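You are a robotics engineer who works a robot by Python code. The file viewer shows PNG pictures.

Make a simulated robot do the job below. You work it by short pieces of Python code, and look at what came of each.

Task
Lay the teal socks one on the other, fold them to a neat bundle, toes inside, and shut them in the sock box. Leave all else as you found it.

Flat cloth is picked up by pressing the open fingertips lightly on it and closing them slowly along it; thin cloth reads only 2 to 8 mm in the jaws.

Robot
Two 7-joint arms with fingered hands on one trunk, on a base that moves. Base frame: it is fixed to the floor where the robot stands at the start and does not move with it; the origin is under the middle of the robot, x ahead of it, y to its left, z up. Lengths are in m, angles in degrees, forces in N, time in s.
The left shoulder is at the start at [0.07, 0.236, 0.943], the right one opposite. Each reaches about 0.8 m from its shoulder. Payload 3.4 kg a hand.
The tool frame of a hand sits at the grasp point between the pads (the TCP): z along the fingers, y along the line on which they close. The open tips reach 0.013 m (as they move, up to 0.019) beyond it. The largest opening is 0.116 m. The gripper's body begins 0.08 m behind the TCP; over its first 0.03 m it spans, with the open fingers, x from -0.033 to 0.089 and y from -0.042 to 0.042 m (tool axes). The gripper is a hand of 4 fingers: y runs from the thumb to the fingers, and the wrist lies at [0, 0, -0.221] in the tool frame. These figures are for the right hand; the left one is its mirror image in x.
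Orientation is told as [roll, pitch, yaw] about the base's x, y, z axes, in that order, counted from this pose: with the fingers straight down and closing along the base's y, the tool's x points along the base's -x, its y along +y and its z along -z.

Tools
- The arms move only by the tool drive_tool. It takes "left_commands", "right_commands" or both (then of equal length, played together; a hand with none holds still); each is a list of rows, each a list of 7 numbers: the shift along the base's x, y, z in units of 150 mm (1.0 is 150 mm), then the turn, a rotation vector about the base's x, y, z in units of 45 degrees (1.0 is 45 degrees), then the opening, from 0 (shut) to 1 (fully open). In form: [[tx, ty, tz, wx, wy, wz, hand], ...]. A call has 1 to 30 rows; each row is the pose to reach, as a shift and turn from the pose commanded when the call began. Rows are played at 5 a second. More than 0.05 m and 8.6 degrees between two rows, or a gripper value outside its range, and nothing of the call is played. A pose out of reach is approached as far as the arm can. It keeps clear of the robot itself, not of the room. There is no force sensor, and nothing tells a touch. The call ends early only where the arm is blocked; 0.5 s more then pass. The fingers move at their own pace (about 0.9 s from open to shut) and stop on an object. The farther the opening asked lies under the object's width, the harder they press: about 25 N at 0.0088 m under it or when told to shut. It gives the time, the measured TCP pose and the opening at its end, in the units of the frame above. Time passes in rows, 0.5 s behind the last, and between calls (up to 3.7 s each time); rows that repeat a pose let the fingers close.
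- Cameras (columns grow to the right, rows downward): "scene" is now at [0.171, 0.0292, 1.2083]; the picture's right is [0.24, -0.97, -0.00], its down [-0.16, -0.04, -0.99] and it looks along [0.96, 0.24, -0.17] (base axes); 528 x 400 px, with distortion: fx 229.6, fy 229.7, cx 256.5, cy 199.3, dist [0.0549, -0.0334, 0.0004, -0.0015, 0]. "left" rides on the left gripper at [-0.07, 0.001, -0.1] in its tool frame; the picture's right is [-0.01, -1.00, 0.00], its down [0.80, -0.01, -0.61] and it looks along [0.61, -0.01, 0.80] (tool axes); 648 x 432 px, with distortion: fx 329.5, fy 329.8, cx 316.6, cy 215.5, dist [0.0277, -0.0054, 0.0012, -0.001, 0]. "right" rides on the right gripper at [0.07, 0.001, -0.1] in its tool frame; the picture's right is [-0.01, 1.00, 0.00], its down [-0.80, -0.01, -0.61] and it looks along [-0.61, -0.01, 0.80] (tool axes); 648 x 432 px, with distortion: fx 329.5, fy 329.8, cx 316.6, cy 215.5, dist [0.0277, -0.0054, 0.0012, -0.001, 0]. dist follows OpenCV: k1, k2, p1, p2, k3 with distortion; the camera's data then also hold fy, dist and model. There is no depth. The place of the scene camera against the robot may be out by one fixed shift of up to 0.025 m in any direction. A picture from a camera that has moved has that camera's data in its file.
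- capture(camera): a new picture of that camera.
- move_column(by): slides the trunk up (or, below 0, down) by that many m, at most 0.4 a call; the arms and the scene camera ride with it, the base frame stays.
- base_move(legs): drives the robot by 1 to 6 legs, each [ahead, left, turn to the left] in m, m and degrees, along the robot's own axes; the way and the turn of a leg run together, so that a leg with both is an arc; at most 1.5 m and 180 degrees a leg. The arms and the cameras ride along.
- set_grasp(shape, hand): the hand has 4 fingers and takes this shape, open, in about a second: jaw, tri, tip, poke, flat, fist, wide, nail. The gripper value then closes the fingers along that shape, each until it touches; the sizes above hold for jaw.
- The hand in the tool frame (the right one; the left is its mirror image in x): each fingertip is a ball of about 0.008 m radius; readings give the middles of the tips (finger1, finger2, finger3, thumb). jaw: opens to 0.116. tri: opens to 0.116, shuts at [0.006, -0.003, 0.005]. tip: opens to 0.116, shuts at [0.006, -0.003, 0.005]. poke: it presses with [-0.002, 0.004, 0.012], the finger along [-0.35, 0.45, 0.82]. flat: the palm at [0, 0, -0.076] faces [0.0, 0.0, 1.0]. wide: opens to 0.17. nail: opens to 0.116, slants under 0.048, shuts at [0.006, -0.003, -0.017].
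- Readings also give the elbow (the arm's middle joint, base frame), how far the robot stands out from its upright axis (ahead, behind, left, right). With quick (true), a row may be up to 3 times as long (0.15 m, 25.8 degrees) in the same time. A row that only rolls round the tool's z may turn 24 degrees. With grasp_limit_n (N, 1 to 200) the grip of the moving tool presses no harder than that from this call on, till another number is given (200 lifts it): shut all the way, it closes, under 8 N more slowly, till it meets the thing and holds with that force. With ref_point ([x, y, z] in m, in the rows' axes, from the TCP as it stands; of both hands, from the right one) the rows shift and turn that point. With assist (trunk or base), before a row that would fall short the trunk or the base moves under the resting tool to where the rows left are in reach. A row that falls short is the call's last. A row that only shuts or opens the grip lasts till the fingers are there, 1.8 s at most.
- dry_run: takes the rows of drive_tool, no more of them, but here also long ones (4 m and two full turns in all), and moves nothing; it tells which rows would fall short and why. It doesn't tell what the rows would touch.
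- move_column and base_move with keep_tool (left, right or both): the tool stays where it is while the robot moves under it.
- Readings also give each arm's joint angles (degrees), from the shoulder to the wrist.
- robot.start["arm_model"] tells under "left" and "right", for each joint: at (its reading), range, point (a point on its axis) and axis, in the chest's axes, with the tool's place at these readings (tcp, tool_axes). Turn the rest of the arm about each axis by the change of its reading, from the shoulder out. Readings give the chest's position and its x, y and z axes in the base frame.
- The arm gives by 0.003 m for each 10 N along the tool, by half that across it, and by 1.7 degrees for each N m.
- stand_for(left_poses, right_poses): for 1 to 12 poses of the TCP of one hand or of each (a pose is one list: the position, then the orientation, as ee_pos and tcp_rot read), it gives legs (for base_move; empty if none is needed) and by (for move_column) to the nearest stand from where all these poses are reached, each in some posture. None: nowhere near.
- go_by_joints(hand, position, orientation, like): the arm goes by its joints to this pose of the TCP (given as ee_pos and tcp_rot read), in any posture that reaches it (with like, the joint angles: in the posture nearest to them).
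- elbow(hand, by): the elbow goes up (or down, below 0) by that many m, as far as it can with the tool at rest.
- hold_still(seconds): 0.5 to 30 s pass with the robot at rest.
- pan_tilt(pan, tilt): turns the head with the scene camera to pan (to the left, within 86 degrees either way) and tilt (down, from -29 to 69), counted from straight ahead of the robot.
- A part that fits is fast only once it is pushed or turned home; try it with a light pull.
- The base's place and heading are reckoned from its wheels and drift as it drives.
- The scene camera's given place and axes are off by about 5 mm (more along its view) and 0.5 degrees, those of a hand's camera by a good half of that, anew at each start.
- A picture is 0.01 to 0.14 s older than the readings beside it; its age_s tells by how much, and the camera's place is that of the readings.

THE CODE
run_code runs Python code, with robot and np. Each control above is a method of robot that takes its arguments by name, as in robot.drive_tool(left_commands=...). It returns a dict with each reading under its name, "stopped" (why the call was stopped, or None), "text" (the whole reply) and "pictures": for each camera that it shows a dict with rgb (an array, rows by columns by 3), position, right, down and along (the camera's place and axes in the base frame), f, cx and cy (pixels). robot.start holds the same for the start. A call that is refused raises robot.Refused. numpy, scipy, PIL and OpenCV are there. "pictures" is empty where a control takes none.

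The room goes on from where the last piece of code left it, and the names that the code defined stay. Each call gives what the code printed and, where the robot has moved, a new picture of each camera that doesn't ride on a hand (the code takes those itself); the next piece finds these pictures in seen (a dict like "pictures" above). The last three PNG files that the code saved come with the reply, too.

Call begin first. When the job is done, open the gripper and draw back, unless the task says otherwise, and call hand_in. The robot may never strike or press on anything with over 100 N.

Request:
begin()

```text
The code runs in /workdir/runs/start0.
time_s: 0.0
left_ee_pos: [0.5254, 0.2042, 0.9832]
left_tcp_rot: [0.0, 0.1, 0.0]
left_gripper_width: 0.116
left_shape: jaw
left_fingertips: [[-0.019, 0.0653, 0.0048], [0.0192, 0.0658, 0.0046], [0.019, -0.0656, 0.005], [-0.019, -0.0656, 0.005]]
left_joint angles: [119.7, 29.2, -89.2, 62.1, -73.1, 115.2, -53.1]
left_elbow: [0.2905, 0.3464, 1.0678]
right_ee_pos: [0.4052, -0.181, 0.9195]
right_tcp_rot: [-0.1, 0.0, 0.0]
right_gripper_width: 0.116
right_shape: jaw
right_fingertips: [[0.019, 0.0657, 0.0054], [-0.0196, 0.066, 0.0058], [-0.0184, -0.0662, 0.0056], [0.0192, -0.0661, 0.0048]]
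right_joint angles: [104.4, 46.9, -70.4, 106.8, 109.6, -115.2, -24.0]
right_elbow: [0.2676, -0.4162, 1.0012]
trunk travel left (down, up): [-0.45, 0.49]
robot x, y, heading: [-0.0035, 0.0005, -0.1]
stands out: [0.621, 0.263, 0.408, 0.489]
chest position: [0.0025, 0.0006, 0.9429]
chest axes: [[1.0, 0.0, -0.003], [0.0, 1.0, 0.0001], [0.003, -0.0001, 1.0]]
head pan, tilt: [14.1, 9.6]
at 0 s; pictures: scene
```

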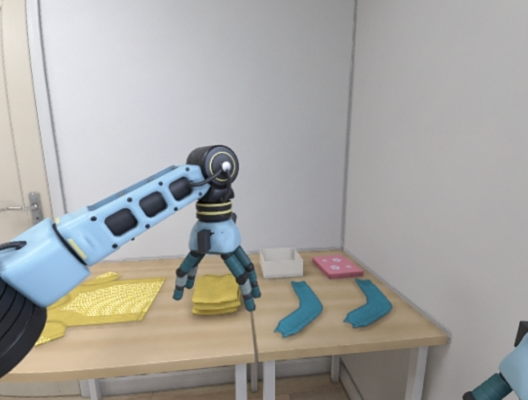

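```python
import numpy as np, cv2, json
from PIL import Image
print(robot.start.keys())
print({k:(v if k!='rgb' else v.shape) for k,v in robot.start['pictures']['scene'].items()})
print(robot.start['arm_model'])
r=robot.pan_tilt(pan=0,tilt=30)
print(r['text'])
def save(p,name,s=2):
    im=Image.fromarray(p['rgb']); im=im.resize((int(im.width*s),int(im.height*s)),Image.LANCZOS); im.save(name)
p=robot.capture(camera='scene')
print(p.keys()); 
save(p['pictures']['scene'],'s.png')
for c in ['left','right']:
    p=robot.capture(camera=c); save(p['pictures'][c],c+'.png',1.5)
    print({k:(v if k!='rgb' else v.shape) for k,v in p['pictures'][c].items()})
```

```text
dict_keys(['stopped', 'text', 'time_s', 'left_ee_pos', 'left_tcp_rot', 'left_gripper_width', 'left_shape', 'left_fingertips', 'left_joint angles', 'left_elbow', 'right_ee_pos', 'right_tcp_rot', 'right_gripper_width', 'right_shape', 'right_fingertips', 'right_joint angles', 'right_elbow', 'trunk travel left (down, up)', 'robot x, y, heading', 'stands out', 'chest position', 'chest axes', 'head pan, tilt', 'pictures', 'arm_model'])
{'position': array([0.171 , 0.0292, 1.2083]), 'right': array([ 2.429e-01, -9.701e-01, -8.000e-04]), 'down': array([-0.1641, -0.0402, -0.9856]), 'along': array([ 0.9561,  0.2395, -0.169 ]), 'f': 229.6, 'cx': 256.5, 'cy': 199.3, 'fy': 229.7, 'dist': array([ 0.0549, -0.0334,  0.0004, -0.0015,  0.    ]), 'model': 'radial', 'age_s': 0.026, 'rgb': (400, 528, 3)}
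{'left': {'at': [119.73, 29.23, -89.17, 62.12, -73.14, 115.21, -53.11], 'range': [[-66.0, 170.0], [-23.0, 147.0], [-147.0, 147.0], [2.0, 144.0], [-164.0, 164.0], [-115.0, 115.0], [-172.0, 172.0]], 'point': [[0.0672, 0.1693, 0.0003], [0.0672, 0.2362, 0.0003], [0.1293, 0.2763, 0.0359], [0.2861, 0.3448, 0.1265], [0.3697, 0.3161, 0.1759], [0.5186, 0.2041, 0.2645], [0.5189, 0.204, 0.2095]], 'axis': [[0.0, -1.0, 0.0001], [-0.4984, 0.0001, 0.8669], [-0.7566, -0.4883, -0.4349], [0.5045, -0.0128, -0.8633], [-0.7215, 0.5429, -0.4297], [0.6002, 0.7999, 0.0029], [-0.005, 0.0002, 1.0]], 'slides': [False, False, False, False, False, False, False], 'tcp': [0.5197, 0.204, 0.0431], 'tool_axes': [[-1.0, -0.0001, -0.005], [-0.0001, 1.0, -0.0002], [0.005, -0.0002, -1.0]]}, 'right': {'at': [104.37, 46.93, -70.36, 106.83, 109.61, -115.2, -24.01], 'range': [[-66.0, 170.0], [-23.0, 147.0], [-147.0, 147.0], [2.0, 144.0], [-164.0, 164.0], [-115.0, 115.0], [-172.0, 172.0]], 'point': [[0.0672, -0.1691, 0.0003], [0.0672, -0.236, 0.0003], [0.1215, -0.2959, 0.0144], [0.2647, -0.4173, 0.0615], [0.3231, -0.3517, 0.1118], [0.3985, -0.181, 0.1999], [0.3988, -0.181, 0.1449]], 'axis': [[0.0, -1.0, 0.0001], [0.251, -0.0001, -0.968], [0.661, -0.7305, 0.1715], [-0.474, -0.2294, 0.8501], [0.3653, 0.8272, 0.4269], [0.9138, -0.4062, 0.0052], [0.0053, -0.0009, -1.0]], 'slides': [False, False, False, False, False, False, False], 'tcp': [0.3997, -0.1812, -0.0215], 'tool_axes': [[-1.0, -0.0008, -0.0053], [-0.0008, 1.0, -0.0009], [0.0053, -0.0009, -1.0]]}}
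time_s: 1.2
left_ee_pos: [0.5256, 0.2038, 0.9827]
left_tcp_rot: [0.0, 0.1, 0.0]
left_gripper_width: 0.116
left_shape: jaw
left_fingertips: [[-0.019, 0.0653, 0.0048], [0.0192, 0.0658, 0.0046], [0.019, -0.0656, 0.005], [-0.019, -0.0656, 0.005]]
left_joint angles: [119.7, 29.1, -89.2, 62.0, -73.1, 115.2, -53.1]
left_elbow: [0.2909, 0.3415, 1.0705]
right_ee_pos: [0.4052, -0.1808, 0.9196]
right_tcp_rot: [-0.1, 0.1, 0.0]
right_gripper_width: 0.116
right_shape: jaw
right_fingertips: [[0.019, 0.0657, 0.0054], [-0.0196, 0.066, 0.0058], [-0.0184, -0.0662, 0.0056], [0.0192, -0.0661, 0.0048]]
right_joint angles: [104.4, 46.9, -70.4, 106.8, 109.6, -115.2, -24.0]
right_elbow: [0.2676, -0.4162, 1.0012]
trunk travel left (down, up): [-0.45, 0.49]
robot x, y, heading: [-0.0035, 0.0005, -0.1]
stands out: [0.622, 0.263, 0.408, 0.489]
chest position: [0.0025, 0.0006, 0.9429]
chest axes: [[1.0, 0.0, -0.003], [0.0, 1.0, 0.0001], [0.003, -0.0001, 1.0]]
head pan, tilt: [0.0, 30.0]
dict_keys(['stopped', 'text', 'taken', 'pictures'])
{'position': array([0.5945, 0.2047, 1.0815]), 'right': array([ 0.0092, -1.    ,  0.0013]), 'down': array([-0.7938, -0.0065,  0.6081]), 'along': array([-0.6081, -0.0067, -0.7939]), 'f': 329.5, 'cx': 316.6, 'cy': 215.5, 'fy': 329.8, 'dist': array([ 0.0277, -0.0054,  0.0012, -0.001 ,  0.    ]), 'model': 'radial', 'age_s': 0.038, 'rgb': (432, 648, 3)}
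{'position': array([ 0.3355, -0.1798,  1.0191]), 'right': array([ 8.7e-03,  1.0e+00, -1.0e-04]), 'down': array([ 0.7945, -0.0069,  0.6072]), 'along': array([ 0.6072, -0.0053, -0.7945]), 'f': 329.5, 'cx': 316.6, 'cy': 215.5, 'fy': 329.8, 'dist': array([ 0.0277, -0.0054,  0.0012, -0.001 ,  0.    ]), 'model': 'radial', 'age_s': 0.021, 'rgb': (432, 648, 3)}
at 1 s; pictures: scene, s.png, left.png, right.png
```

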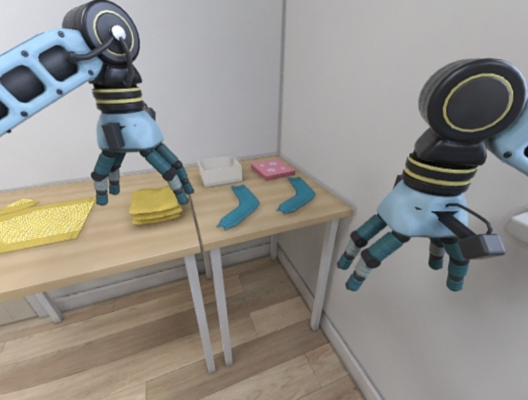

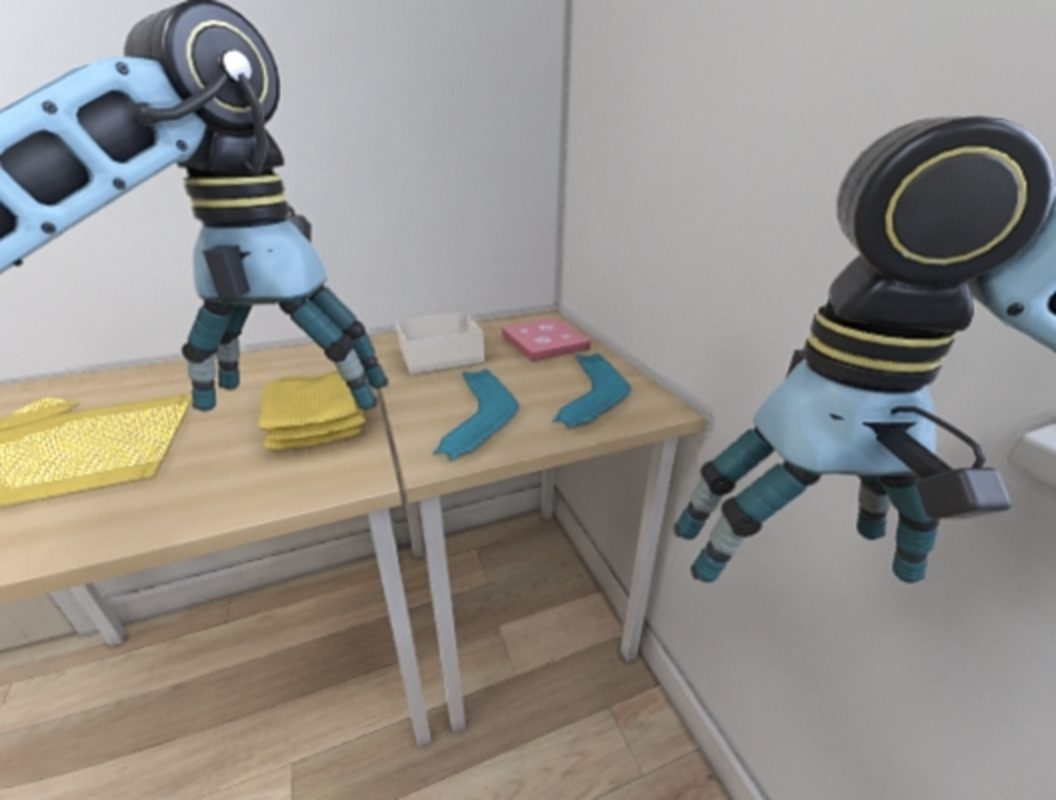

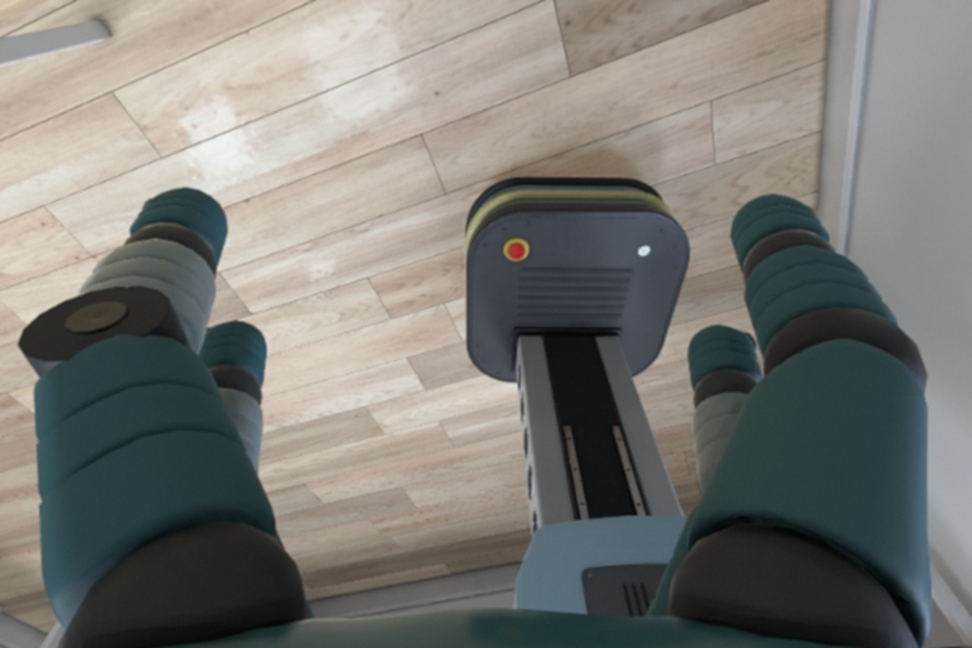

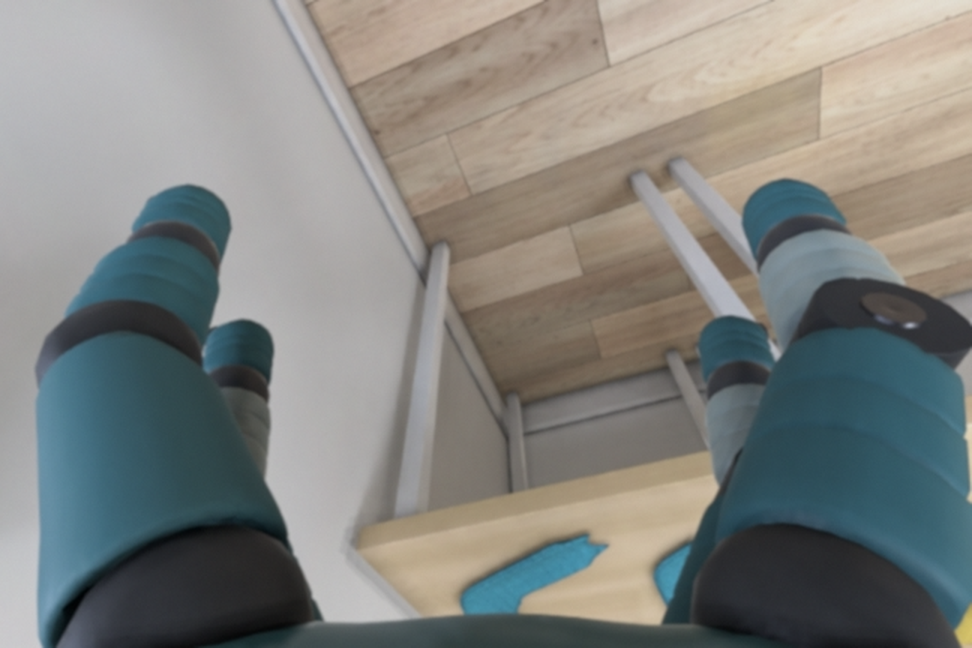

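```python
from scipy.spatial.transform import Rotation as Rot
def K(p): return np.array([[p['f'],0,p['cx']],[0,p.get('fy',p['f']),p['cy']],[0,0,1.]])
def Rm(p): return np.array([p['right'],p['down'],p['along']])
def ray(p,u,v):
    n=cv2.undistortPoints(np.array([[[u,v]]],float),K(p),np.array(p['dist'],float))[0,0]
    d=Rm(p).T@np.array([n[0],n[1],1]); return d/np.linalg.norm(d)
def onz(p,u,v,z):
    d=ray(p,u,v); o=np.array(p['position']); return o+d*(z-o[2])/d[2]
def proj(p,P):
    P=np.atleast_2d(np.array(P,float)); C=(P-p['position'])@Rm(p).T
    x=C[:,0]/C[:,2]; y=C[:,1]/C[:,2]; k1,k2,p1,p2,k3=p['dist']; r2=x*x+y*y
    f=1+k1*r2+k2*r2**2+k3*r2**3
    xd=x*f+2*p1*x*y+p2*(r2+2*x*x); yd=y*f+p1*(r2+2*y*y)+2*p2*x*y
    uv=np.stack([p['f']*xd+p['cx'],p['fy']*yd+p['cy']],1); uv[(C[:,2]<=0)|(r2>2.6)]=-1e3
    return uv
def tri(obs):
    A=np.zeros((3,3));b=np.zeros(3);L=[]
    for p,u,v in obs:
        d=ray(p,u,v);M=np.eye(3)-np.outer(d,d);A+=M;b+=M@p['position'];L.append((M,p['position']))
    X=np.linalg.solve(A,b); return X,[float(np.linalg.norm(M@(X-o))) for M,o in L]
def cap(c): return robot.capture(camera=c)['pictures'][c]
S0=seen['scene']; R0=cap('right'); St=robot.start['pictures']['scene']
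print(S0['position'])
print('table corner',tri([(S0,353,209),(R0,356/1.5,545/1.5)]))
print('leg foot',tri([(S0,315,329),(R0,441/1.5,246/1.5)]), onz(S0,315,329,0))
print('leg foot2',tri([(S0,228.5,364),(R0,639/1.5,174/1.5)]), onz(S0,228.5,364,0))
print('sock end',tri([(S0,277,210),(R0,607/1.5,546/1.5)]))
for u,v in [(323,312),(363,399),(277,258)]: print(onz(S0,u,v,0))
```

```text
[ 1.6860e-01 -2.0000e-04  1.1657e+00]
table corner (array([ 0.74744687, -0.28615971,  0.79481766]), [0.0012283350886630432, 0.0012283350886630143])
leg foot (array([ 0.78077987, -0.2529963 ,  0.16705109]), [0.015569785072130712, 0.015569785072130828]) [ 0.86279955 -0.29796539  0.        ]
leg foot2 (array([0.66479998, 0.11668026, 0.11808399]), [0.012732530221475576, 0.0127325302214755]) [0.70587157 0.12491168 0.        ]
sock end (array([ 0.76719563, -0.06384291,  0.78223458]), [0.0023099640682986825, 0.0023099640682985242])
[ 0.95544096 -0.36209011  0.        ]
[ 0.58041952 -0.4287678   0.        ]
[ 1.35726634 -0.14328695  0.        ]
at 1 s; pictures: none, as the robot has not moved
```

```python
z=0.78
for n,(u,v) in dict(FR=(353,209),FL=(203,249),BR=(280,153),BL=(186,167),big_FL=(0,290),box1=(204,186),box2=(242,180),sock1=(225,227),sock1b=(238,186),sock2=(281,211),sock2b=(296,178)).items(): print(n,onz(S0,u,v,z).round(3))
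ims=[]
for pan,tilt in [(-60,35),(60,30),(-80,60)]:
    r=robot.pan_tilt(pan=pan,tilt=tilt); p=cap('scene'); ims.append(p); save(p,f'look{len(ims)}.png',1.7)
looks=ims
```

```text
FR [ 0.773 -0.299  0.78 ]
FL [0.593 0.13  0.78 ]
BR [ 1.302 -0.12   0.78 ]
BL [1.113 0.308 0.78 ]
big_FL [0.477 0.505 0.78 ]
box1 [0.93  0.194 0.78 ]
box2 [0.982 0.057 0.78 ]
sock1 [0.68  0.087 0.78 ]
sock1b [0.931 0.069 0.78 ]
sock2 [ 0.761 -0.075  0.78 ]
sock2b [ 1.001 -0.157  0.78 ]
at 8 s; pictures: scene, look1.png, look2.png, look3.png
```

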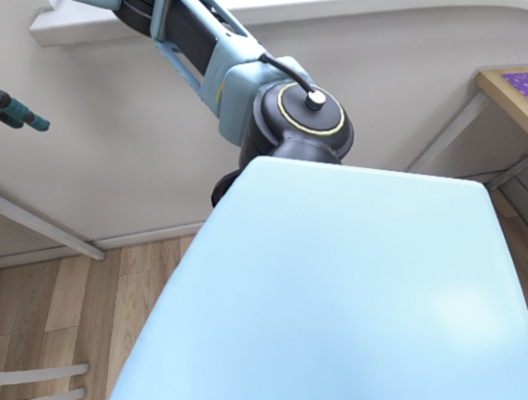

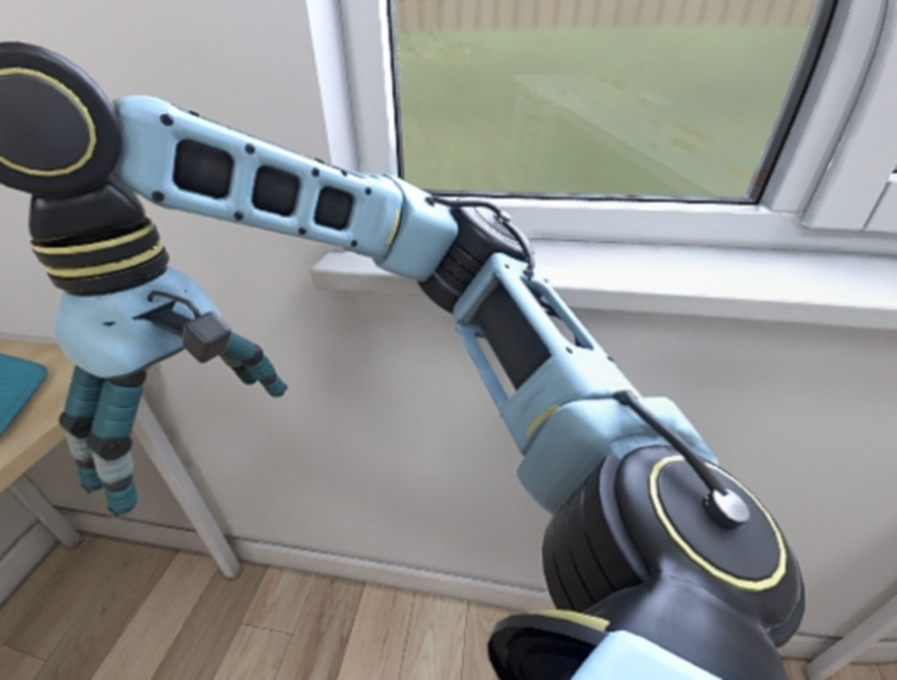

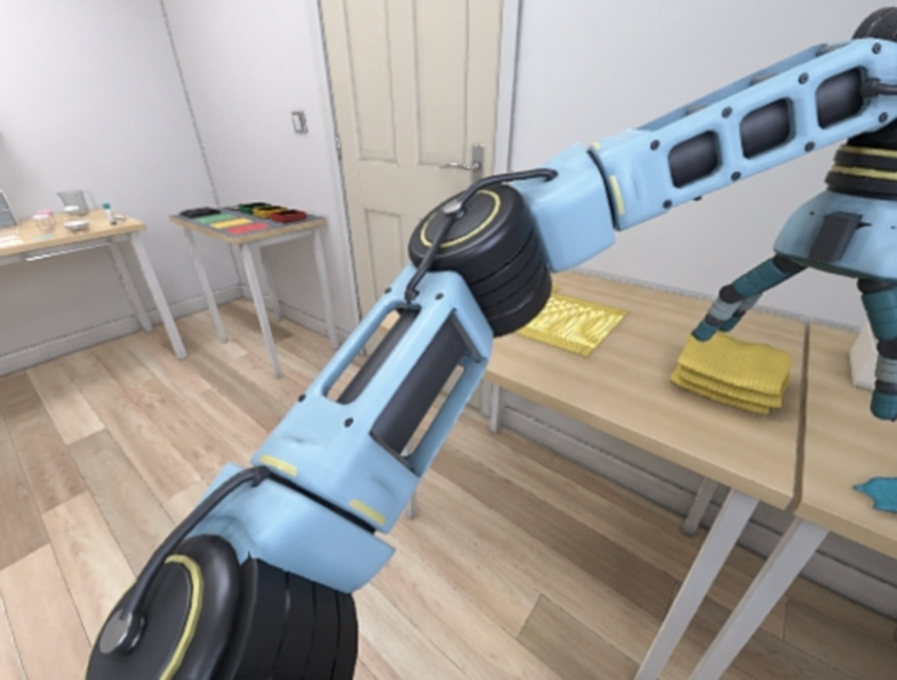

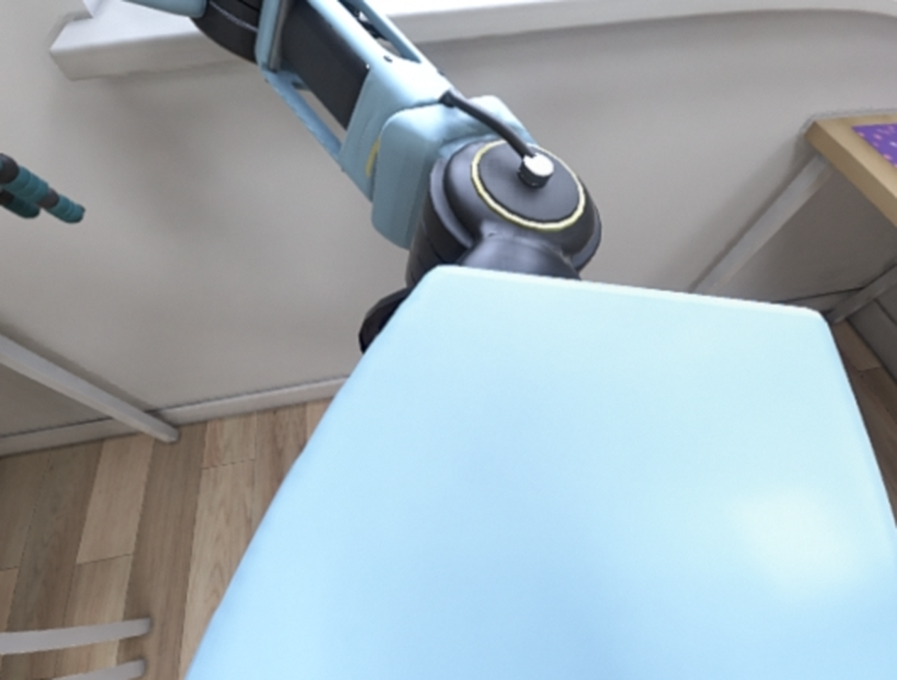

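```python
def show(r,keys=('time_s','stopped','left_ee_pos','left_tcp_rot','left_gripper_width','left_elbow','left_joint angles','right_ee_pos','right_tcp_rot','right_gripper_width','right_elbow','right_joint angles','robot x, y, heading','chest position','stands out')):
    for k in keys:
        if k in r: print(k,':',np.round(r[k],4).tolist() if r[k] is not None and not isinstance(r[k],str) else r[k])
r=robot.pan_tilt(pan=-15,tilt=42)
r=robot.move_column(by=0.25)
r=robot.base_move(legs=[[0.12,0.09,18]])
show(r)
S1=cap('scene'); save(S1,'s.png',2); R1=cap('right'); save(R1,'right.png',1.5)
```

```text
time_s : 15.7
stopped : None
left_ee_pos : [0.5389, 0.4674, 1.2328]
left_tcp_rot : [0.0, 0.1, 18.4]
left_gripper_width : 0.116
left_elbow : [0.2711, 0.5252, 1.3208]
left_joint angles : [119.6, 29.1, -88.8, 62.0, -73.4, 115.5, -53.1]
right_ee_pos : [0.5458, 0.0644, 1.1688]
right_tcp_rot : [0.0, 0.1, 18.3]
right_gripper_width : 0.116
right_elbow : [0.4861, -0.2026, 1.252]
right_joint angles : [104.4, 46.9, -70.3, 106.7, 109.7, -115.3, -24.0]
robot x, y, heading : [0.1079, 0.1096, 18.5]
chest position : [0.1065, 0.1104, 1.1926]
stands out : [0.622, 0.263, 0.408, 0.489]
at 16 s; pictures: scene, s.png, right.png
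```

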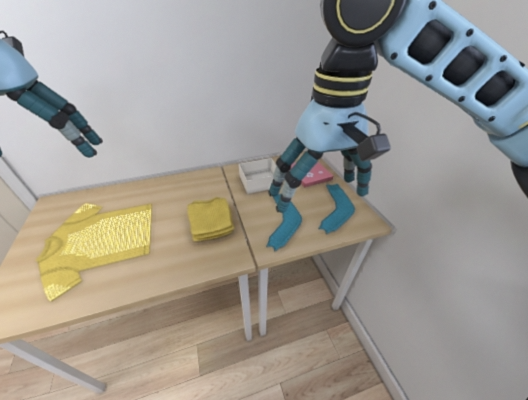

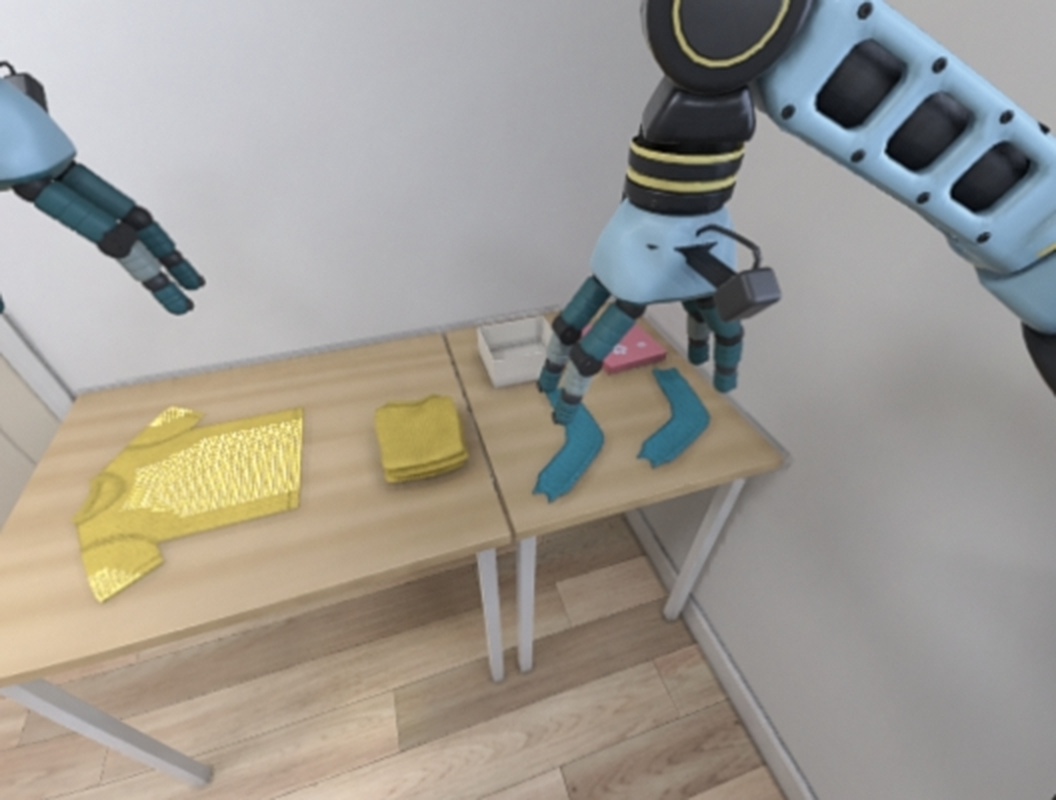

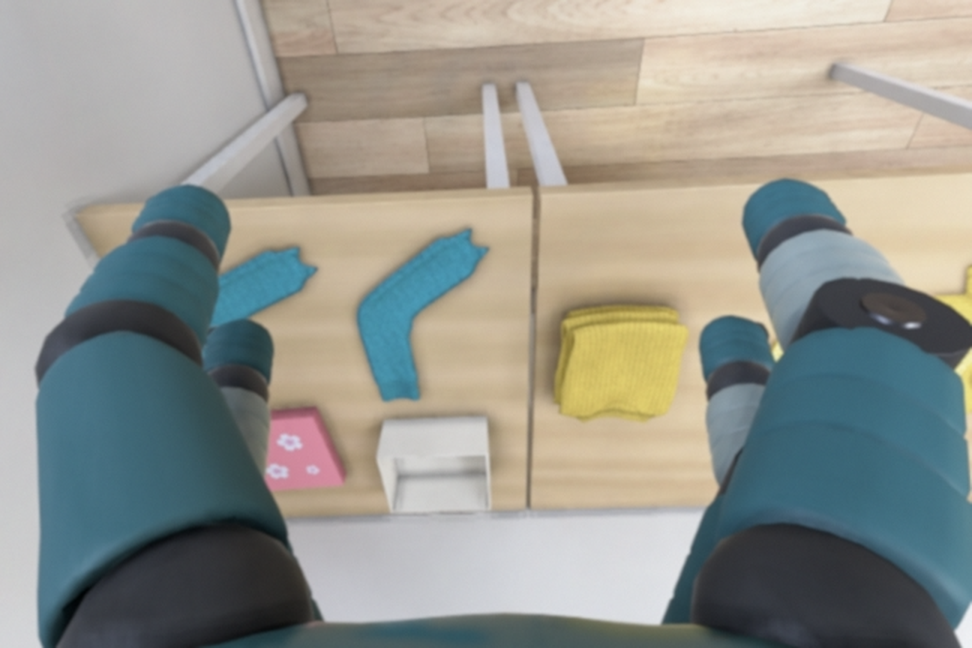

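```python
print('seam front',tri([(S1,515/2,533/2),(R1,536/1.5,187/1.5)]))
print('seam back',tri([(S1,444/2,334/2),(R1,528/1.5,508/1.5)]))
print('FR',tri([(S1,785/2,457/2),(R1,76/1.5,211/1.5)]))
print('sockA tip1',tri([(S1,533/2,492/2),(R1,489/1.5,249/1.5)]))
print('sockA tip2',tri([(S1,550/2,502/2),(R1,470/1.5,228/1.5)]))
print('sockB tip1',tri([(S1,638/2,456/2),(R1,317/1.5,269/1.5)]))
print('box corner bottom',tri([(S1,495/2,387/2),(R1,487/1.5,417/1.5)]))
print('box corner top',tri([(S1,492/2,361/2),(R1,489/1.5,455/1.5)]))
print('box corner top back',tri([(S1,477/2,324/2),(R1,491/1.5,511/1.5)]))
for u,v in [(305,98),(489,86),(523,85),(835,68)]: print('leg',onz(R1,u/1.5,v/1.5,0).round(3))
for u,v in [(498,680),(525,670),(672,617),(205,778)]: print('legS',onz(S1,u/2,v/2,0).round(3))
```

```text
seam front (array([0.63768424, 0.15548602, 0.78784717]), [0.007794392183817136, 0.007794392183817235])
seam back (array([1.09873492, 0.33091857, 0.82762764]), [0.009563022594804686, 0.009563022594804751])
FR (array([ 0.85895415, -0.33242764,  0.72640355]), [0.010482882179134049, 0.010482882179133986])
sockA tip1 (array([0.71581027, 0.13175168, 0.78796439]), [0.010318392402038324, 0.010318392402038301])
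sockA tip2 (array([0.70094902, 0.10479119, 0.78339232]), [0.010353762880416477, 0.010353762880416655])
sockB tip1 (array([ 0.79807345, -0.0443014 ,  0.79105907]), [0.011094247671278791, 0.011094247671278685])
box corner bottom (array([0.93488152, 0.20712745, 0.8201733 ]), [0.008913004155373288, 0.00891300415537322])
box corner top (array([0.93775694, 0.21037373, 0.87947689]), [0.007661324991535219, 0.0076613249915350075])
box corner top back (array([1.03994919, 0.2484404 , 0.88910282]), [0.004919430832166096, 0.004919430832166438])
leg [ 0.88  -0.253  0.   ]
leg [0.719 0.155 0.   ]
leg [0.693 0.23  0.   ]
leg [ 0.444  0.897 -0.   ]
legS [0.677 0.194 0.   ]
legS [0.705 0.123 0.   ]
legS [ 0.87  -0.302 -0.   ]
legS [0.438 0.859 0.   ]
at 16 s; pictures: none, as the robot has not moved
```

```python
R_BASE=np.array([[-1,0,0],[0,1,0],[0,0,-1.]])
def rpy2R(e): return Rot.from_euler('xyz',e,degrees=True).as_matrix()@R_BASE
def R2rpy(R): return Rot.from_matrix(R@R_BASE.T).as_euler('xyz',degrees=True)
cmd={}; last={}
def sync(r,hands=('left','right'),grip=False):
    for h in hands:
        g=cmd[h][2] if (h in cmd and not grip) else min(1,r[h+'_gripper_width']/0.116)
        cmd[h]=[np.array(r[h+'_ee_pos'],float),rpy2R(r[h+'_tcp_rot']),g]
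    last.update({k:v for k,v in r.items() if k!='pictures'})
sync(r,grip=True)
def interp(a,b,n):
    rv=Rot.from_matrix(b[1]@a[1].T).as_rotvec()
    return [[a[0]+(b[0]-a[0])*t,Rot.from_rotvec(rv*t).as_matrix()@a[1],a[2]+(b[2]-a[2])*t] for t in np.arange(1,n+1)/n]
def nsteps(a,b,v,w,gs):
    return max(1,int(np.ceil(max(np.linalg.norm(b[0]-a[0])/v,np.degrees(Rot.from_matrix(b[1]@a[1].T).magnitude())/w,abs(b[2]-a[2])/gs)-1e-6)))
def torows(c,poses):
    return [[*((p[0]-c[0])/0.15).tolist(),*(np.degrees(Rot.from_matrix(p[1]@c[1].T).as_rotvec())/45).tolist(),float(np.clip(p[2],0,1))] for p in poses]
def mk(h,pos=None,R=None,g=None,base=None):
    b=base or cmd[h]
    if R is not None and np.ndim(R)==1: R=rpy2R(R)
    return [np.array(b[0] if pos is None else pos,float),b[1] if R is None else R,b[2] if g is None else g]
def play(paths,**kw):
    n=len(next(iter(paths.values())))
    for i in range(0,n,30):
        a={h+'_commands':torows(cmd[h],P[i:i+30]) for h,P in paths.items()}
        r=robot.drive_tool(**a,**kw)
        last.update({k:v for k,v in r.items() if k!='pictures'})
        for h,P in paths.items(): cmd[h]=list(P[i:i+30][-1])
        if r['stopped']:
            print('STOPPED',r['stopped']); sync(r,tuple(paths)); return r
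    return r
def plan(wps,v=0.03,w=7,gs=1.0):
    # wps: list of dict hand-> dict(pos,R,g) ; optional 'n','v'
    hs=[h for h in ('left','right') if any(h in x for x in wps)]
    cur={h:cmd[h] for h in hs}; paths={h:[] for h in hs}
    for x in wps:
        tg={h:(mk(h,base=cur[h],**x[h]) if h in x else cur[h]) for h in hs}
        n=max([x.get('n',1)]+[nsteps(cur[h],tg[h],x.get('v',v),w,x.get('gs',gs)) for h in hs])
        for h in hs: paths[h]+=interp(cur[h],tg[h],n); cur[h]=tg[h]
    return paths
def go(wps,v=0.03,w=7,gs=1.0,**kw): return play(plan(wps,v,w,gs),**kw)
def dry(wps,v=0.1,w=25):
    P=plan(wps,v,w); r=robot.dry_run(**{h+'_commands':torows(cmd[h],p) for h,p in P.items()}); return r['text']
def st(hs=('left','right')):
    for h in hs: print(h,'pos',np.round(last[h+'_ee_pos'],4),'cmd',cmd[h][0].round(4),'rot',last[h+'_tcp_rot'],'w',last[h+'_gripper_width'],'elb',last[h+'_elbow'],'q',last[h+'_joint angles'])
TH=np.radians(20); 
def T(a,n,z=0): return np.array([a*np.cos(TH)-n*np.sin(TH),a*np.sin(TH)+n*np.cos(TH),z])
def iT(P): P=np.array(P); return np.array([P[0]*np.cos(TH)+P[1]*np.sin(TH),-P[0]*np.sin(TH)+P[1]*np.cos(TH),*P[2:]])
print(iT(cmd['right'][0]),iT(cmd['left'][0]),iT(last['right_elbow']),iT(last['chest position']))
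print(dry([dict(right=dict(pos=T(0.62,-0.25,1.05),R=[0,0,20]))]))
```

```text
[ 0.53491033 -0.12615839  1.1688    ] [0.66626057 0.25489768 1.2328    ] [ 0.3874913  -0.35663772  1.252     ] [0.13783629 0.06731692 1.1926    ]
every row is in reach
right fingertips at the last pose, as now bent (base frame): [[0.626, 0.032, 1.046], [0.662, 0.045, 1.046], [0.707, -0.078, 1.046], [0.671, -0.092, 1.046]]
at 16 s; pictures: scene
```

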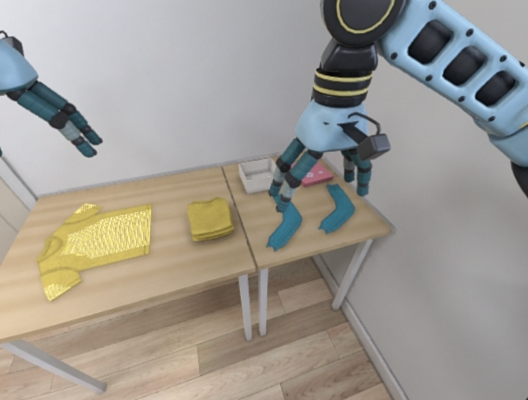

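```python
r=go([dict(right=dict(pos=T(0.66,-0.2,1.05),R=[0,0,20]))]); st(['right'])
R2=cap('right'); save(R2,'right2.png',1.5)
print(dry([dict(right=dict(pos=T(0.70,-0.30,1.0),R=[0,0,20]))]))
r=go([dict(right=dict(pos=T(0.68,-0.30,1.0),R=[0,0,20]))]); st(['right'])
R3=cap('right'); save(R3,'right3.png',1.5)
print(iT(last['right_elbow']))
```

```text
right pos [0.6886 0.0365 1.0507] cmd [0.6886 0.0378 1.05  ] rot [0.0, 0.2, 19.8] w 0.116 elb [0.4957, -0.1978, 1.2273] q [100.6, 46.6, -90.8, 84.2, 96.6, -97.6, -53.4]
every row is in reach
right fingertips at the last pose, as now bent (base frame): [[0.718, 0.013, 0.996], [0.754, 0.026, 0.996], [0.799, -0.098, 0.996], [0.764, -0.111, 0.996]]
right pos [ 0.7415 -0.0488  1.0031] cmd [ 0.7416 -0.0493  1.    ] rot [0.1, 0.2, 19.8] w 0.116 elb [0.4838, -0.2237, 1.212] q [94.7, 52.1, -91.1, 73.5, 92.1, -93.3, -70.1]
[ 0.37811338 -0.37567858  1.212     ]
at 20 s; pictures: scene, right2.png, right3.png
```

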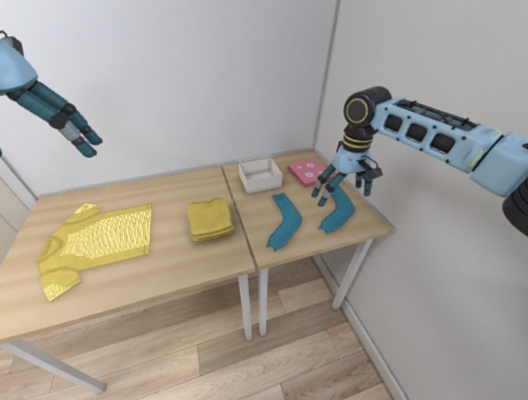

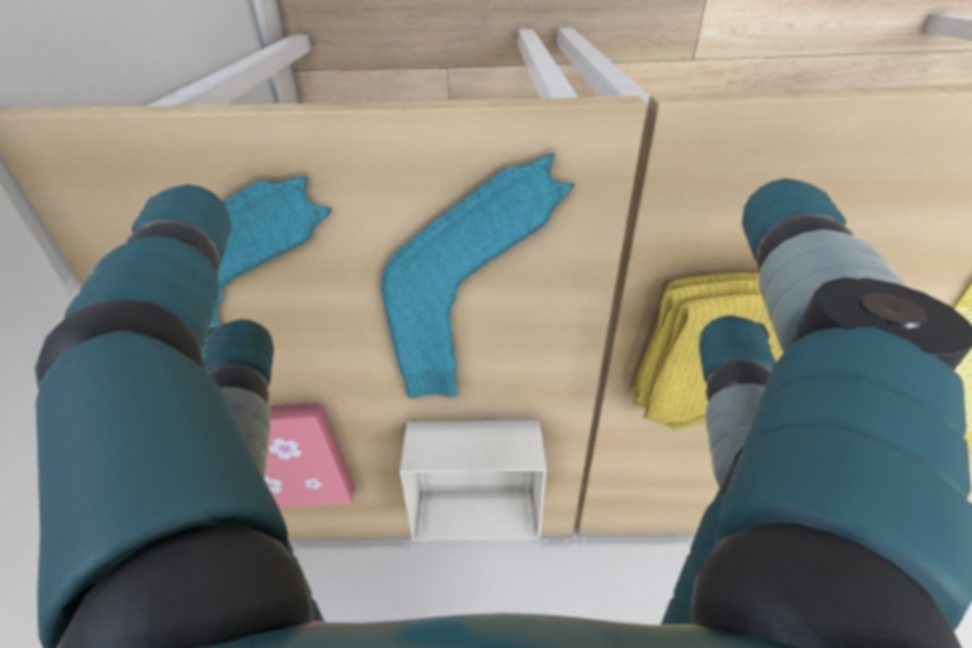

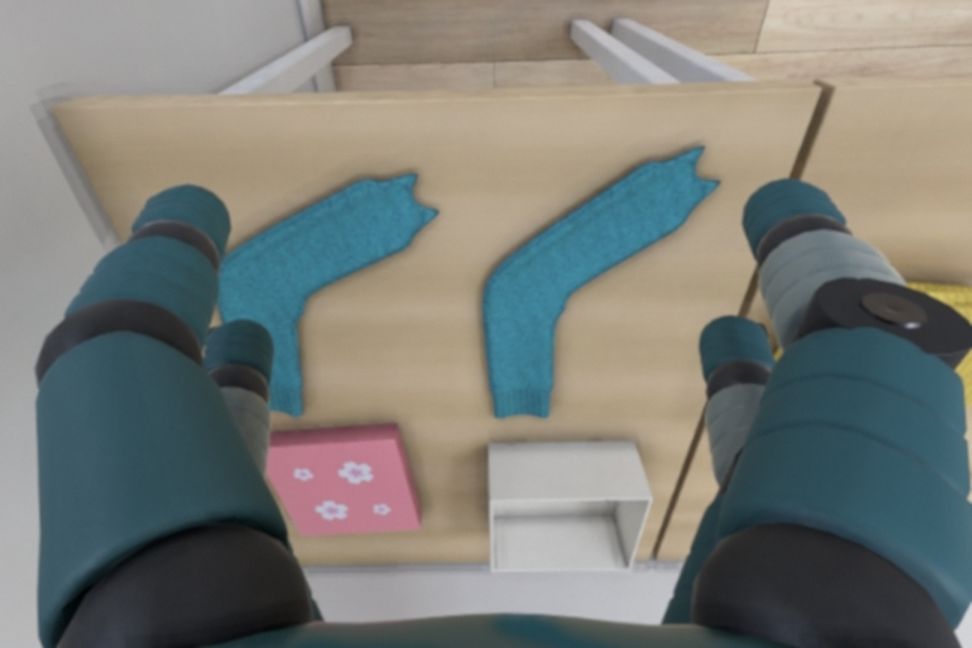

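```python
def t3(name,*obs):
    X,e=tri([(p,u/1.5,v/1.5) for p,u,v in obs]); print(name,iT(X).round(4),np.round(e,4)); return X
t3('A tip1',(R1,489,249),(R2,575,185),(R3,721,182))
t3('A tip2',(R1,470,228),(R2,554,153),(R3,704,146))
t3('B tip1',(R1,317,269),(R2,332,210),(R3,439,213))
t3('B tip2',(R1,298,247),(R2,307,176),(R3,417,173))
t3('A cuff1',(R1,419,399),(R2,456,397),(R3,549,417))
t3('A cuff2',(R1,384,400),(R2,409,397),(R3,496,418))
t3('box bot L',(R1,487,417),(R2,540,421),(R3,635,442))
t3('box bot R',(R1,384,420),(R2,407,422),(R3,489,444))
t3('box top L',(R1,489,455),(R2,546,471),(R3,652,499))
t3('box top R',(R1,377,457),(R2,401,471),(R3,489,500))
t3('box top back L',(R1,491,511),(R2,540,539),(R3,632,570))
t3('box top back R',(R1,391,513),(R2,413,540),(R3,492,572))
t3('lid flower small',(R1,313,469),(R2,313,484),(R3,381,510))
t3('lid flower big',(R1,289,442),(R2,285,449),(R3,355,472))
t3('lid back L top',(R1,342,485),(R2,351,503),(R3,419,530))
t3('lid front L bot',(R1,316,406),(R2,322,403),(R3,398,423))
def topdown(p,z,a0=0.58,a1=1.25,n0=-0.6,n1=0.05,s=1500,grid=0.05,name=None,marks=()):
    H=int((a1-a0)*s);W=int((n1-n0)*s)
    aa,nn=np.meshgrid(a1-np.arange(H)/s,n1-np.arange(W)/s,indexing='ij')
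    P=np.stack([aa*np.cos(TH)-nn*np.sin(TH),aa*np.sin(TH)+nn*np.cos(TH),np.full_like(aa,z)],-1).reshape(-1,3)
    uv=proj(p,P).reshape(H,W,2).astype(np.float32)
    im=cv2.remap(p['rgb'],uv[...,0],uv[...,1],cv2.INTER_CUBIC); raw=im.copy()
    if grid:
        ov=im.copy()
        for a in np.arange(np.ceil(a0/grid)*grid,a1,grid):
            y=int(round((a1-a)*s)); cv2.line(ov,(0,y),(W,y),(255,255,255),1); cv2.putText(im,'%.2f'%a,(2,y-2),0,0.45,(200,0,0),1);cv2.putText(ov,'%.2f'%a,(2,y-2),0,0.45,(200,0,0),1)
        for n in np.arange(np.ceil(n0/grid)*grid,n1,grid):
            x=int(round((n1-n)*s)); cv2.line(ov,(x,0),(x,H),(255,255,255),1); cv2.putText(im,'%.2f'%n,(x+2,12),0,0.45,(200,0,0),1);cv2.putText(ov,'%.2f'%n,(x+2,12),0,0.45,(200,0,0),1)
        im=cv2.addWeighted(im,0.65,ov,0.35,0)
    for m in marks: cv2.circle(im,(int((n1-m[1])*s),int((a1-m[0])*s)),2,(255,0,0),-1)
    if name: Image.fromarray(im).save(name)
    return raw
topdown(R3,0.765,name='td.png');
```

```text
A tip1 [ 0.7502 -0.1168  0.7466] [0.0009 0.0005 0.0006]
A tip2 [ 0.7222 -0.1376  0.7486] [0.0002 0.     0.0002]
B tip1 [ 0.7704 -0.3267  0.7475] [0.0003 0.0007 0.0004]
B tip2 [ 0.7384 -0.3407  0.7504] [0.0002 0.0002 0.0001]
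A cuff1 [ 0.9944 -0.2256  0.7538] [0.0008 0.001  0.0003]
A cuff2 [ 1.0007 -0.2798  0.748 ] [0.0012 0.0013 0.0009]
box bot L [ 1.0461 -0.1258  0.7448] [0.0006 0.001  0.0005]
box bot R [ 1.0466 -0.2869  0.7451] [0.0009 0.0013 0.0004]
box top L [ 1.055  -0.1246  0.8097] [0.001  0.0018 0.0009]
box top R [ 1.0549 -0.2881  0.809 ] [0.0003 0.0004 0.0004]
box top back L [ 1.1851 -0.1237  0.8162] [0.0016 0.0016 0.0015]
box top back R [ 1.1852 -0.2845  0.8167] [0.0009 0.0012 0.0005]
lid flower small [ 1.1375 -0.4139  0.766 ] [0.0014 0.001  0.0008]
lid flower big [ 1.0705 -0.4353  0.7633] [0.0003 0.0003 0.0005]
lid back L top [ 1.1765 -0.3719  0.7692] [0.0002 0.0005 0.0003]
lid front L bot [ 1.0101 -0.3835  0.7464] [0.0001 0.0001 0.0001]
at 20 s; pictures: td.png
```

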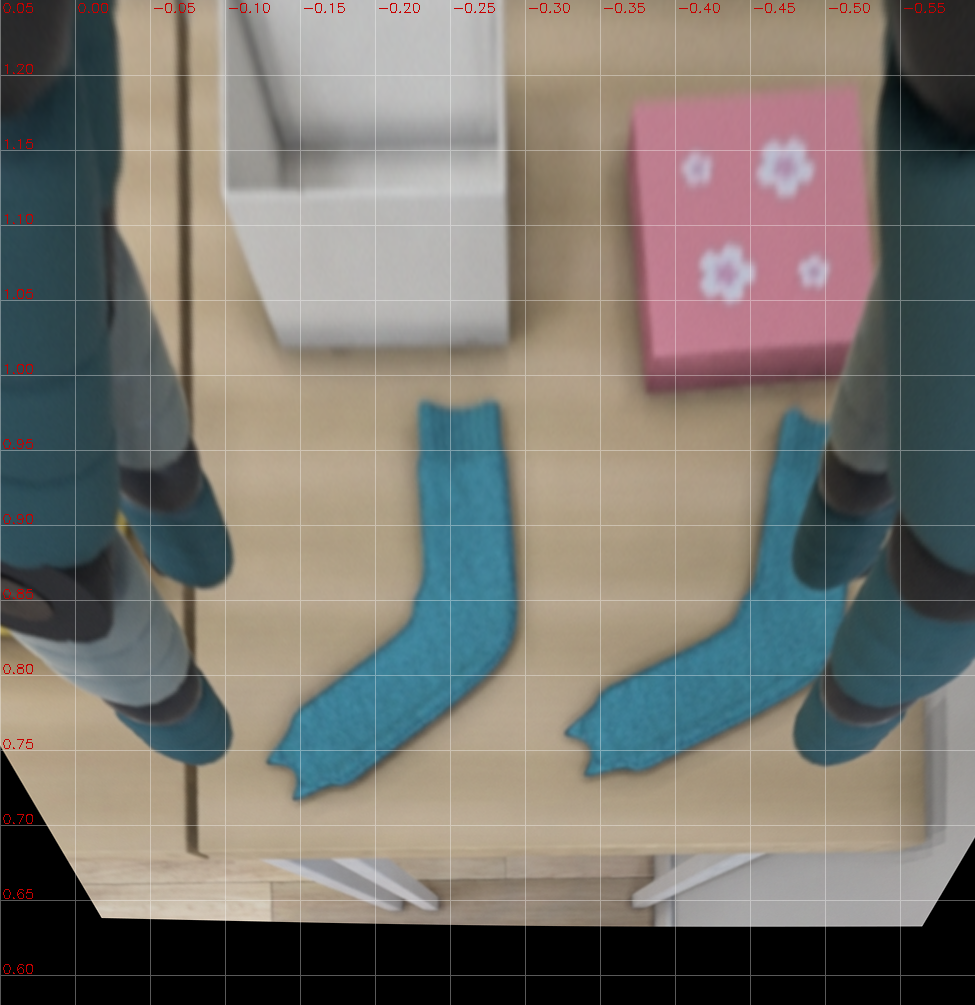

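```python
r=robot.base_move(legs=[[0.15,0.0,0]]); sync(r); st()
print(iT(last['chest position']), iT(cmd['right'][0]), iT(last['right_elbow']))
print(dry([dict(right=dict(pos=T(0.80,-0.41,0.98),R=[0,0,20]))]))
r=go([dict(right=dict(pos=T(0.80,-0.41,0.98),R=[0,0,20]))]); st(['right']); print(iT(last['right_elbow']))
R4=cap('right'); save(R4,'right4.png',1.5)
topdown(R4,0.748,name='td.png',n0=-0.65,n1=0);
```

```text
left pos [0.6789 0.5158 1.2347] cmd [0.6789 0.5158 1.2347] rot [0.0, 0.0, 18.4] w 0.116 elb [0.4112, 0.5735, 1.3174] q [119.6, 29.3, -88.7, 62.2, -73.3, 115.5, -52.9]
right pos [ 0.8812 -0.0012  1.0033] cmd [ 0.8812 -0.0012  1.0033] rot [0.0, -0.1, 20.4] w 0.116 elb [0.6271, -0.1741, 1.2078] q [94.7, 52.4, -91.1, 74.0, 91.9, -93.1, -70.3]
[0.28595498 0.06289039 1.193     ] [ 0.82764671 -0.30251578  1.0033    ] [ 0.52973554 -0.37808132  1.2078    ]
every row is in reach
right fingertips at the last pose, as now bent (base frame): [[0.852, -0.056, 0.974], [0.888, -0.043, 0.974], [0.933, -0.167, 0.975], [0.897, -0.18, 0.975]]
right pos [ 0.8931 -0.1104  0.9808] cmd [ 0.892  -0.1117  0.98  ] rot [-0.1, 0.2, 19.9] w 0.116 elb [0.6027, -0.2154, 1.1951] q [91.1, 62.1, -89.7, 68.9, 89.9, -91.5, -84.7]
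[ 0.4926816  -0.40854533  1.1951    ]
at 23 s; pictures: scene, right4.png, td.png
```

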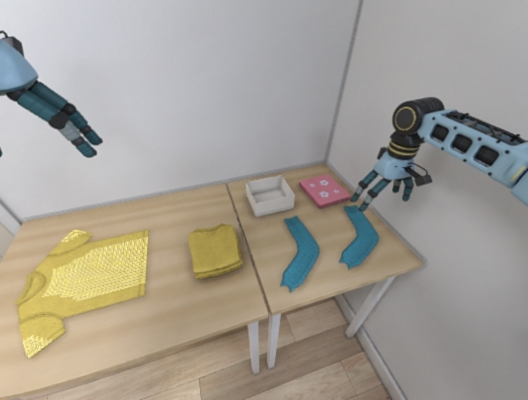

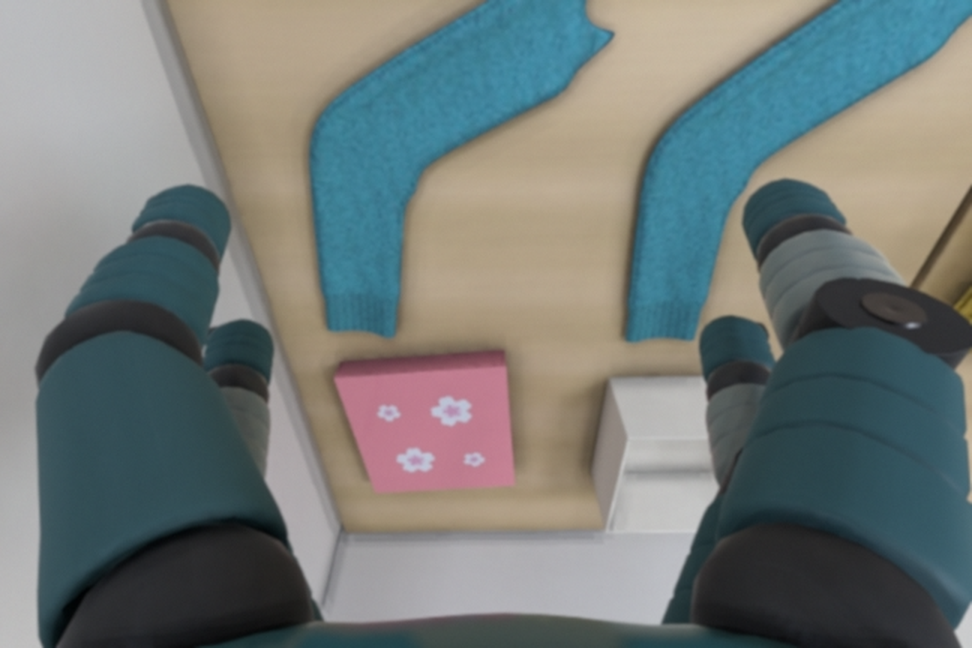

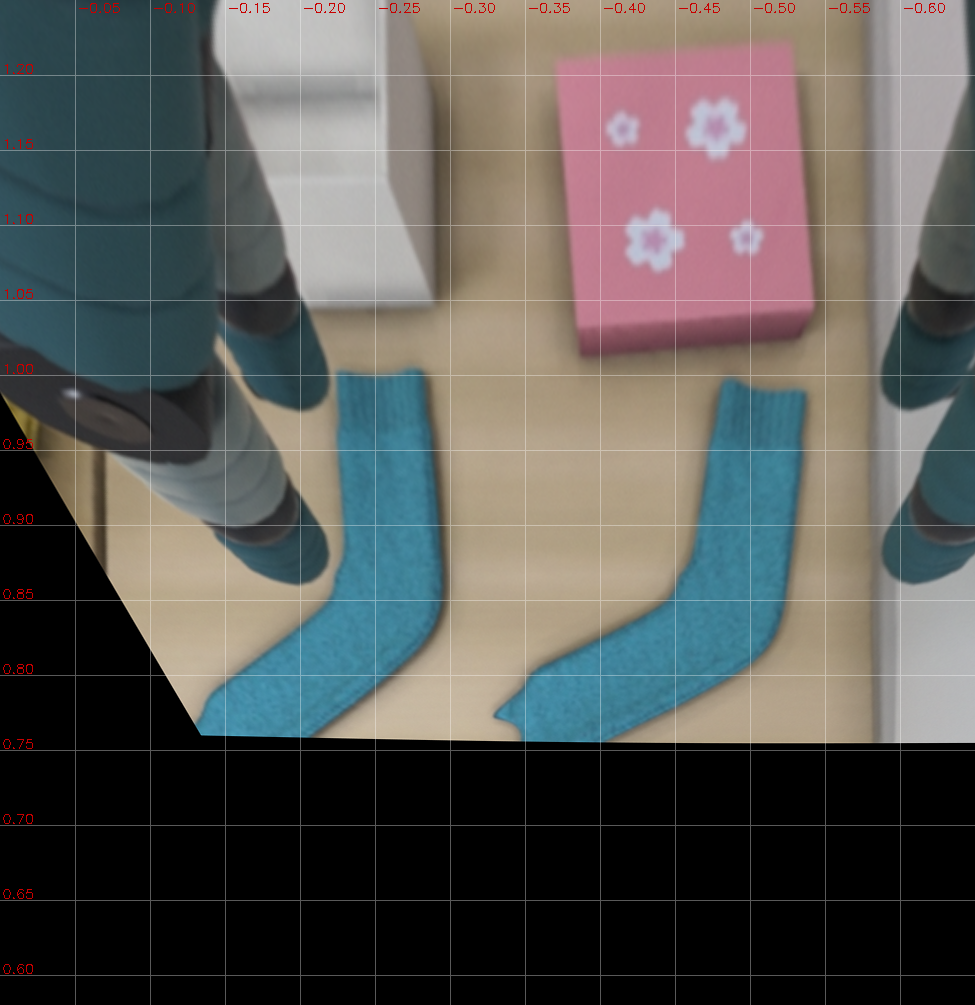

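```python
L0=robot.start
def onn(p,u,v,n):
    d=iT(ray(p,u,v)); o=iT(p['position']); return o+d*(n-o[1])/d[1]
print('sill end',onn(looks[0],312/1.7,272/1.7,-0.54), onn(looks[0],318/1.7,290/1.7,-0.59))
r=go([dict(right=dict(pos=T(0.78,-0.17,0.98),R=[0,0,-30]))]); st(['right']); print(iT(last['right_elbow']))
r=robot.elbow(hand='right',by=0.15); sync(r,['right']); st(['right']); print(iT(last['right_elbow']),r['stopped'])
for g in [0.8,0.6,0.5,0.4,0.3,0.2,0.1,0.0]:
    r=go([dict(right=dict(g=g))]); print(g,r['right_gripper_width'],r['right_fingertips'])
st(['right'])
save(cap('right'),'right.png',1.5)
r=go([dict(right=dict(g=1))]);
```

```text
sill end [ 0.29686444 -0.54        0.94395022] [ 0.32085596 -0.59        0.8906001 ]
right pos [0.7911 0.1077 0.9823] cmd [0.7911 0.107  0.98  ] rot [-0.1, 0.0, -29.9] w 0.116 elb [0.6366, -0.1579, 1.2029] q [90.7, 48.5, -89.7, 95.8, 90.4, -90.8, 5.6]
[ 0.54420334 -0.36610749  1.2029    ]
right pos [0.7918 0.1074 0.982 ] cmd [0.7918 0.1074 0.982 ] rot [0.0, 0.1, -29.9] w 0.116 elb [0.6135, -0.1074, 1.3365] q [130.8, 31.7, -145.5, 95.7, 125.6, -61.0, -4.2]
[ 0.53976846 -0.31075235  1.3365    ] None
0.8 0.092 [[0.0187, 0.054, 0.005], [-0.0191, 0.0538, 0.0055], [-0.0192, -0.0533, 0.0048], [0.0183, -0.0546, 0.005]]
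0.6 0.0679 [[0.0191, 0.0416, 0.004], [-0.0186, 0.0424, 0.0046], [-0.0191, -0.0419, 0.0036], [0.019, -0.0428, 0.0047]]
0.5 0.0571 [[0.0189, 0.0366, 0.0038], [-0.019, 0.0356, 0.0042], [-0.0201, -0.0359, 0.0047], [0.0198, -0.0366, 0.0048]]
0.4 0.044 [[0.0192, 0.029, 0.0044], [-0.0197, 0.0292, 0.0037], [-0.0188, -0.0291, 0.0033], [0.0194, -0.0302, 0.0042]]
0.3 0.0334 [[0.019, 0.0255, 0.0049], [-0.0189, 0.0253, 0.0053], [-0.0194, -0.0251, 0.0047], [0.0188, -0.0252, 0.0047]]
0.2 0.0211 [[0.0189, 0.0195, 0.0055], [-0.0189, 0.0187, 0.0049], [-0.0192, -0.0181, 0.0054], [0.0191, -0.0193, 0.0057]]
0.1 0.0106 [[0.0188, 0.0097, 0.0036], [-0.019, 0.0095, 0.0029], [-0.0198, -0.0103, 0.0028], [0.0184, -0.0116, 0.0039]]
0.0 0.0001 [[0.0191, 0.0056, 0.0058], [-0.0187, 0.0038, 0.0045], [-0.0187, -0.006, 0.004], [0.0182, -0.0036, 0.0044]]
right pos [0.7917 0.1072 0.9825] cmd [0.7918 0.1074 0.982 ] rot [-0.1, 0.1, -29.9] w 0.0001 elb [0.615, -0.108, 1.3374] q [130.8, 31.8, -145.5, 95.7, 125.5, -61.1, -4.2]
at 37 s; pictures: scene, right.png
```

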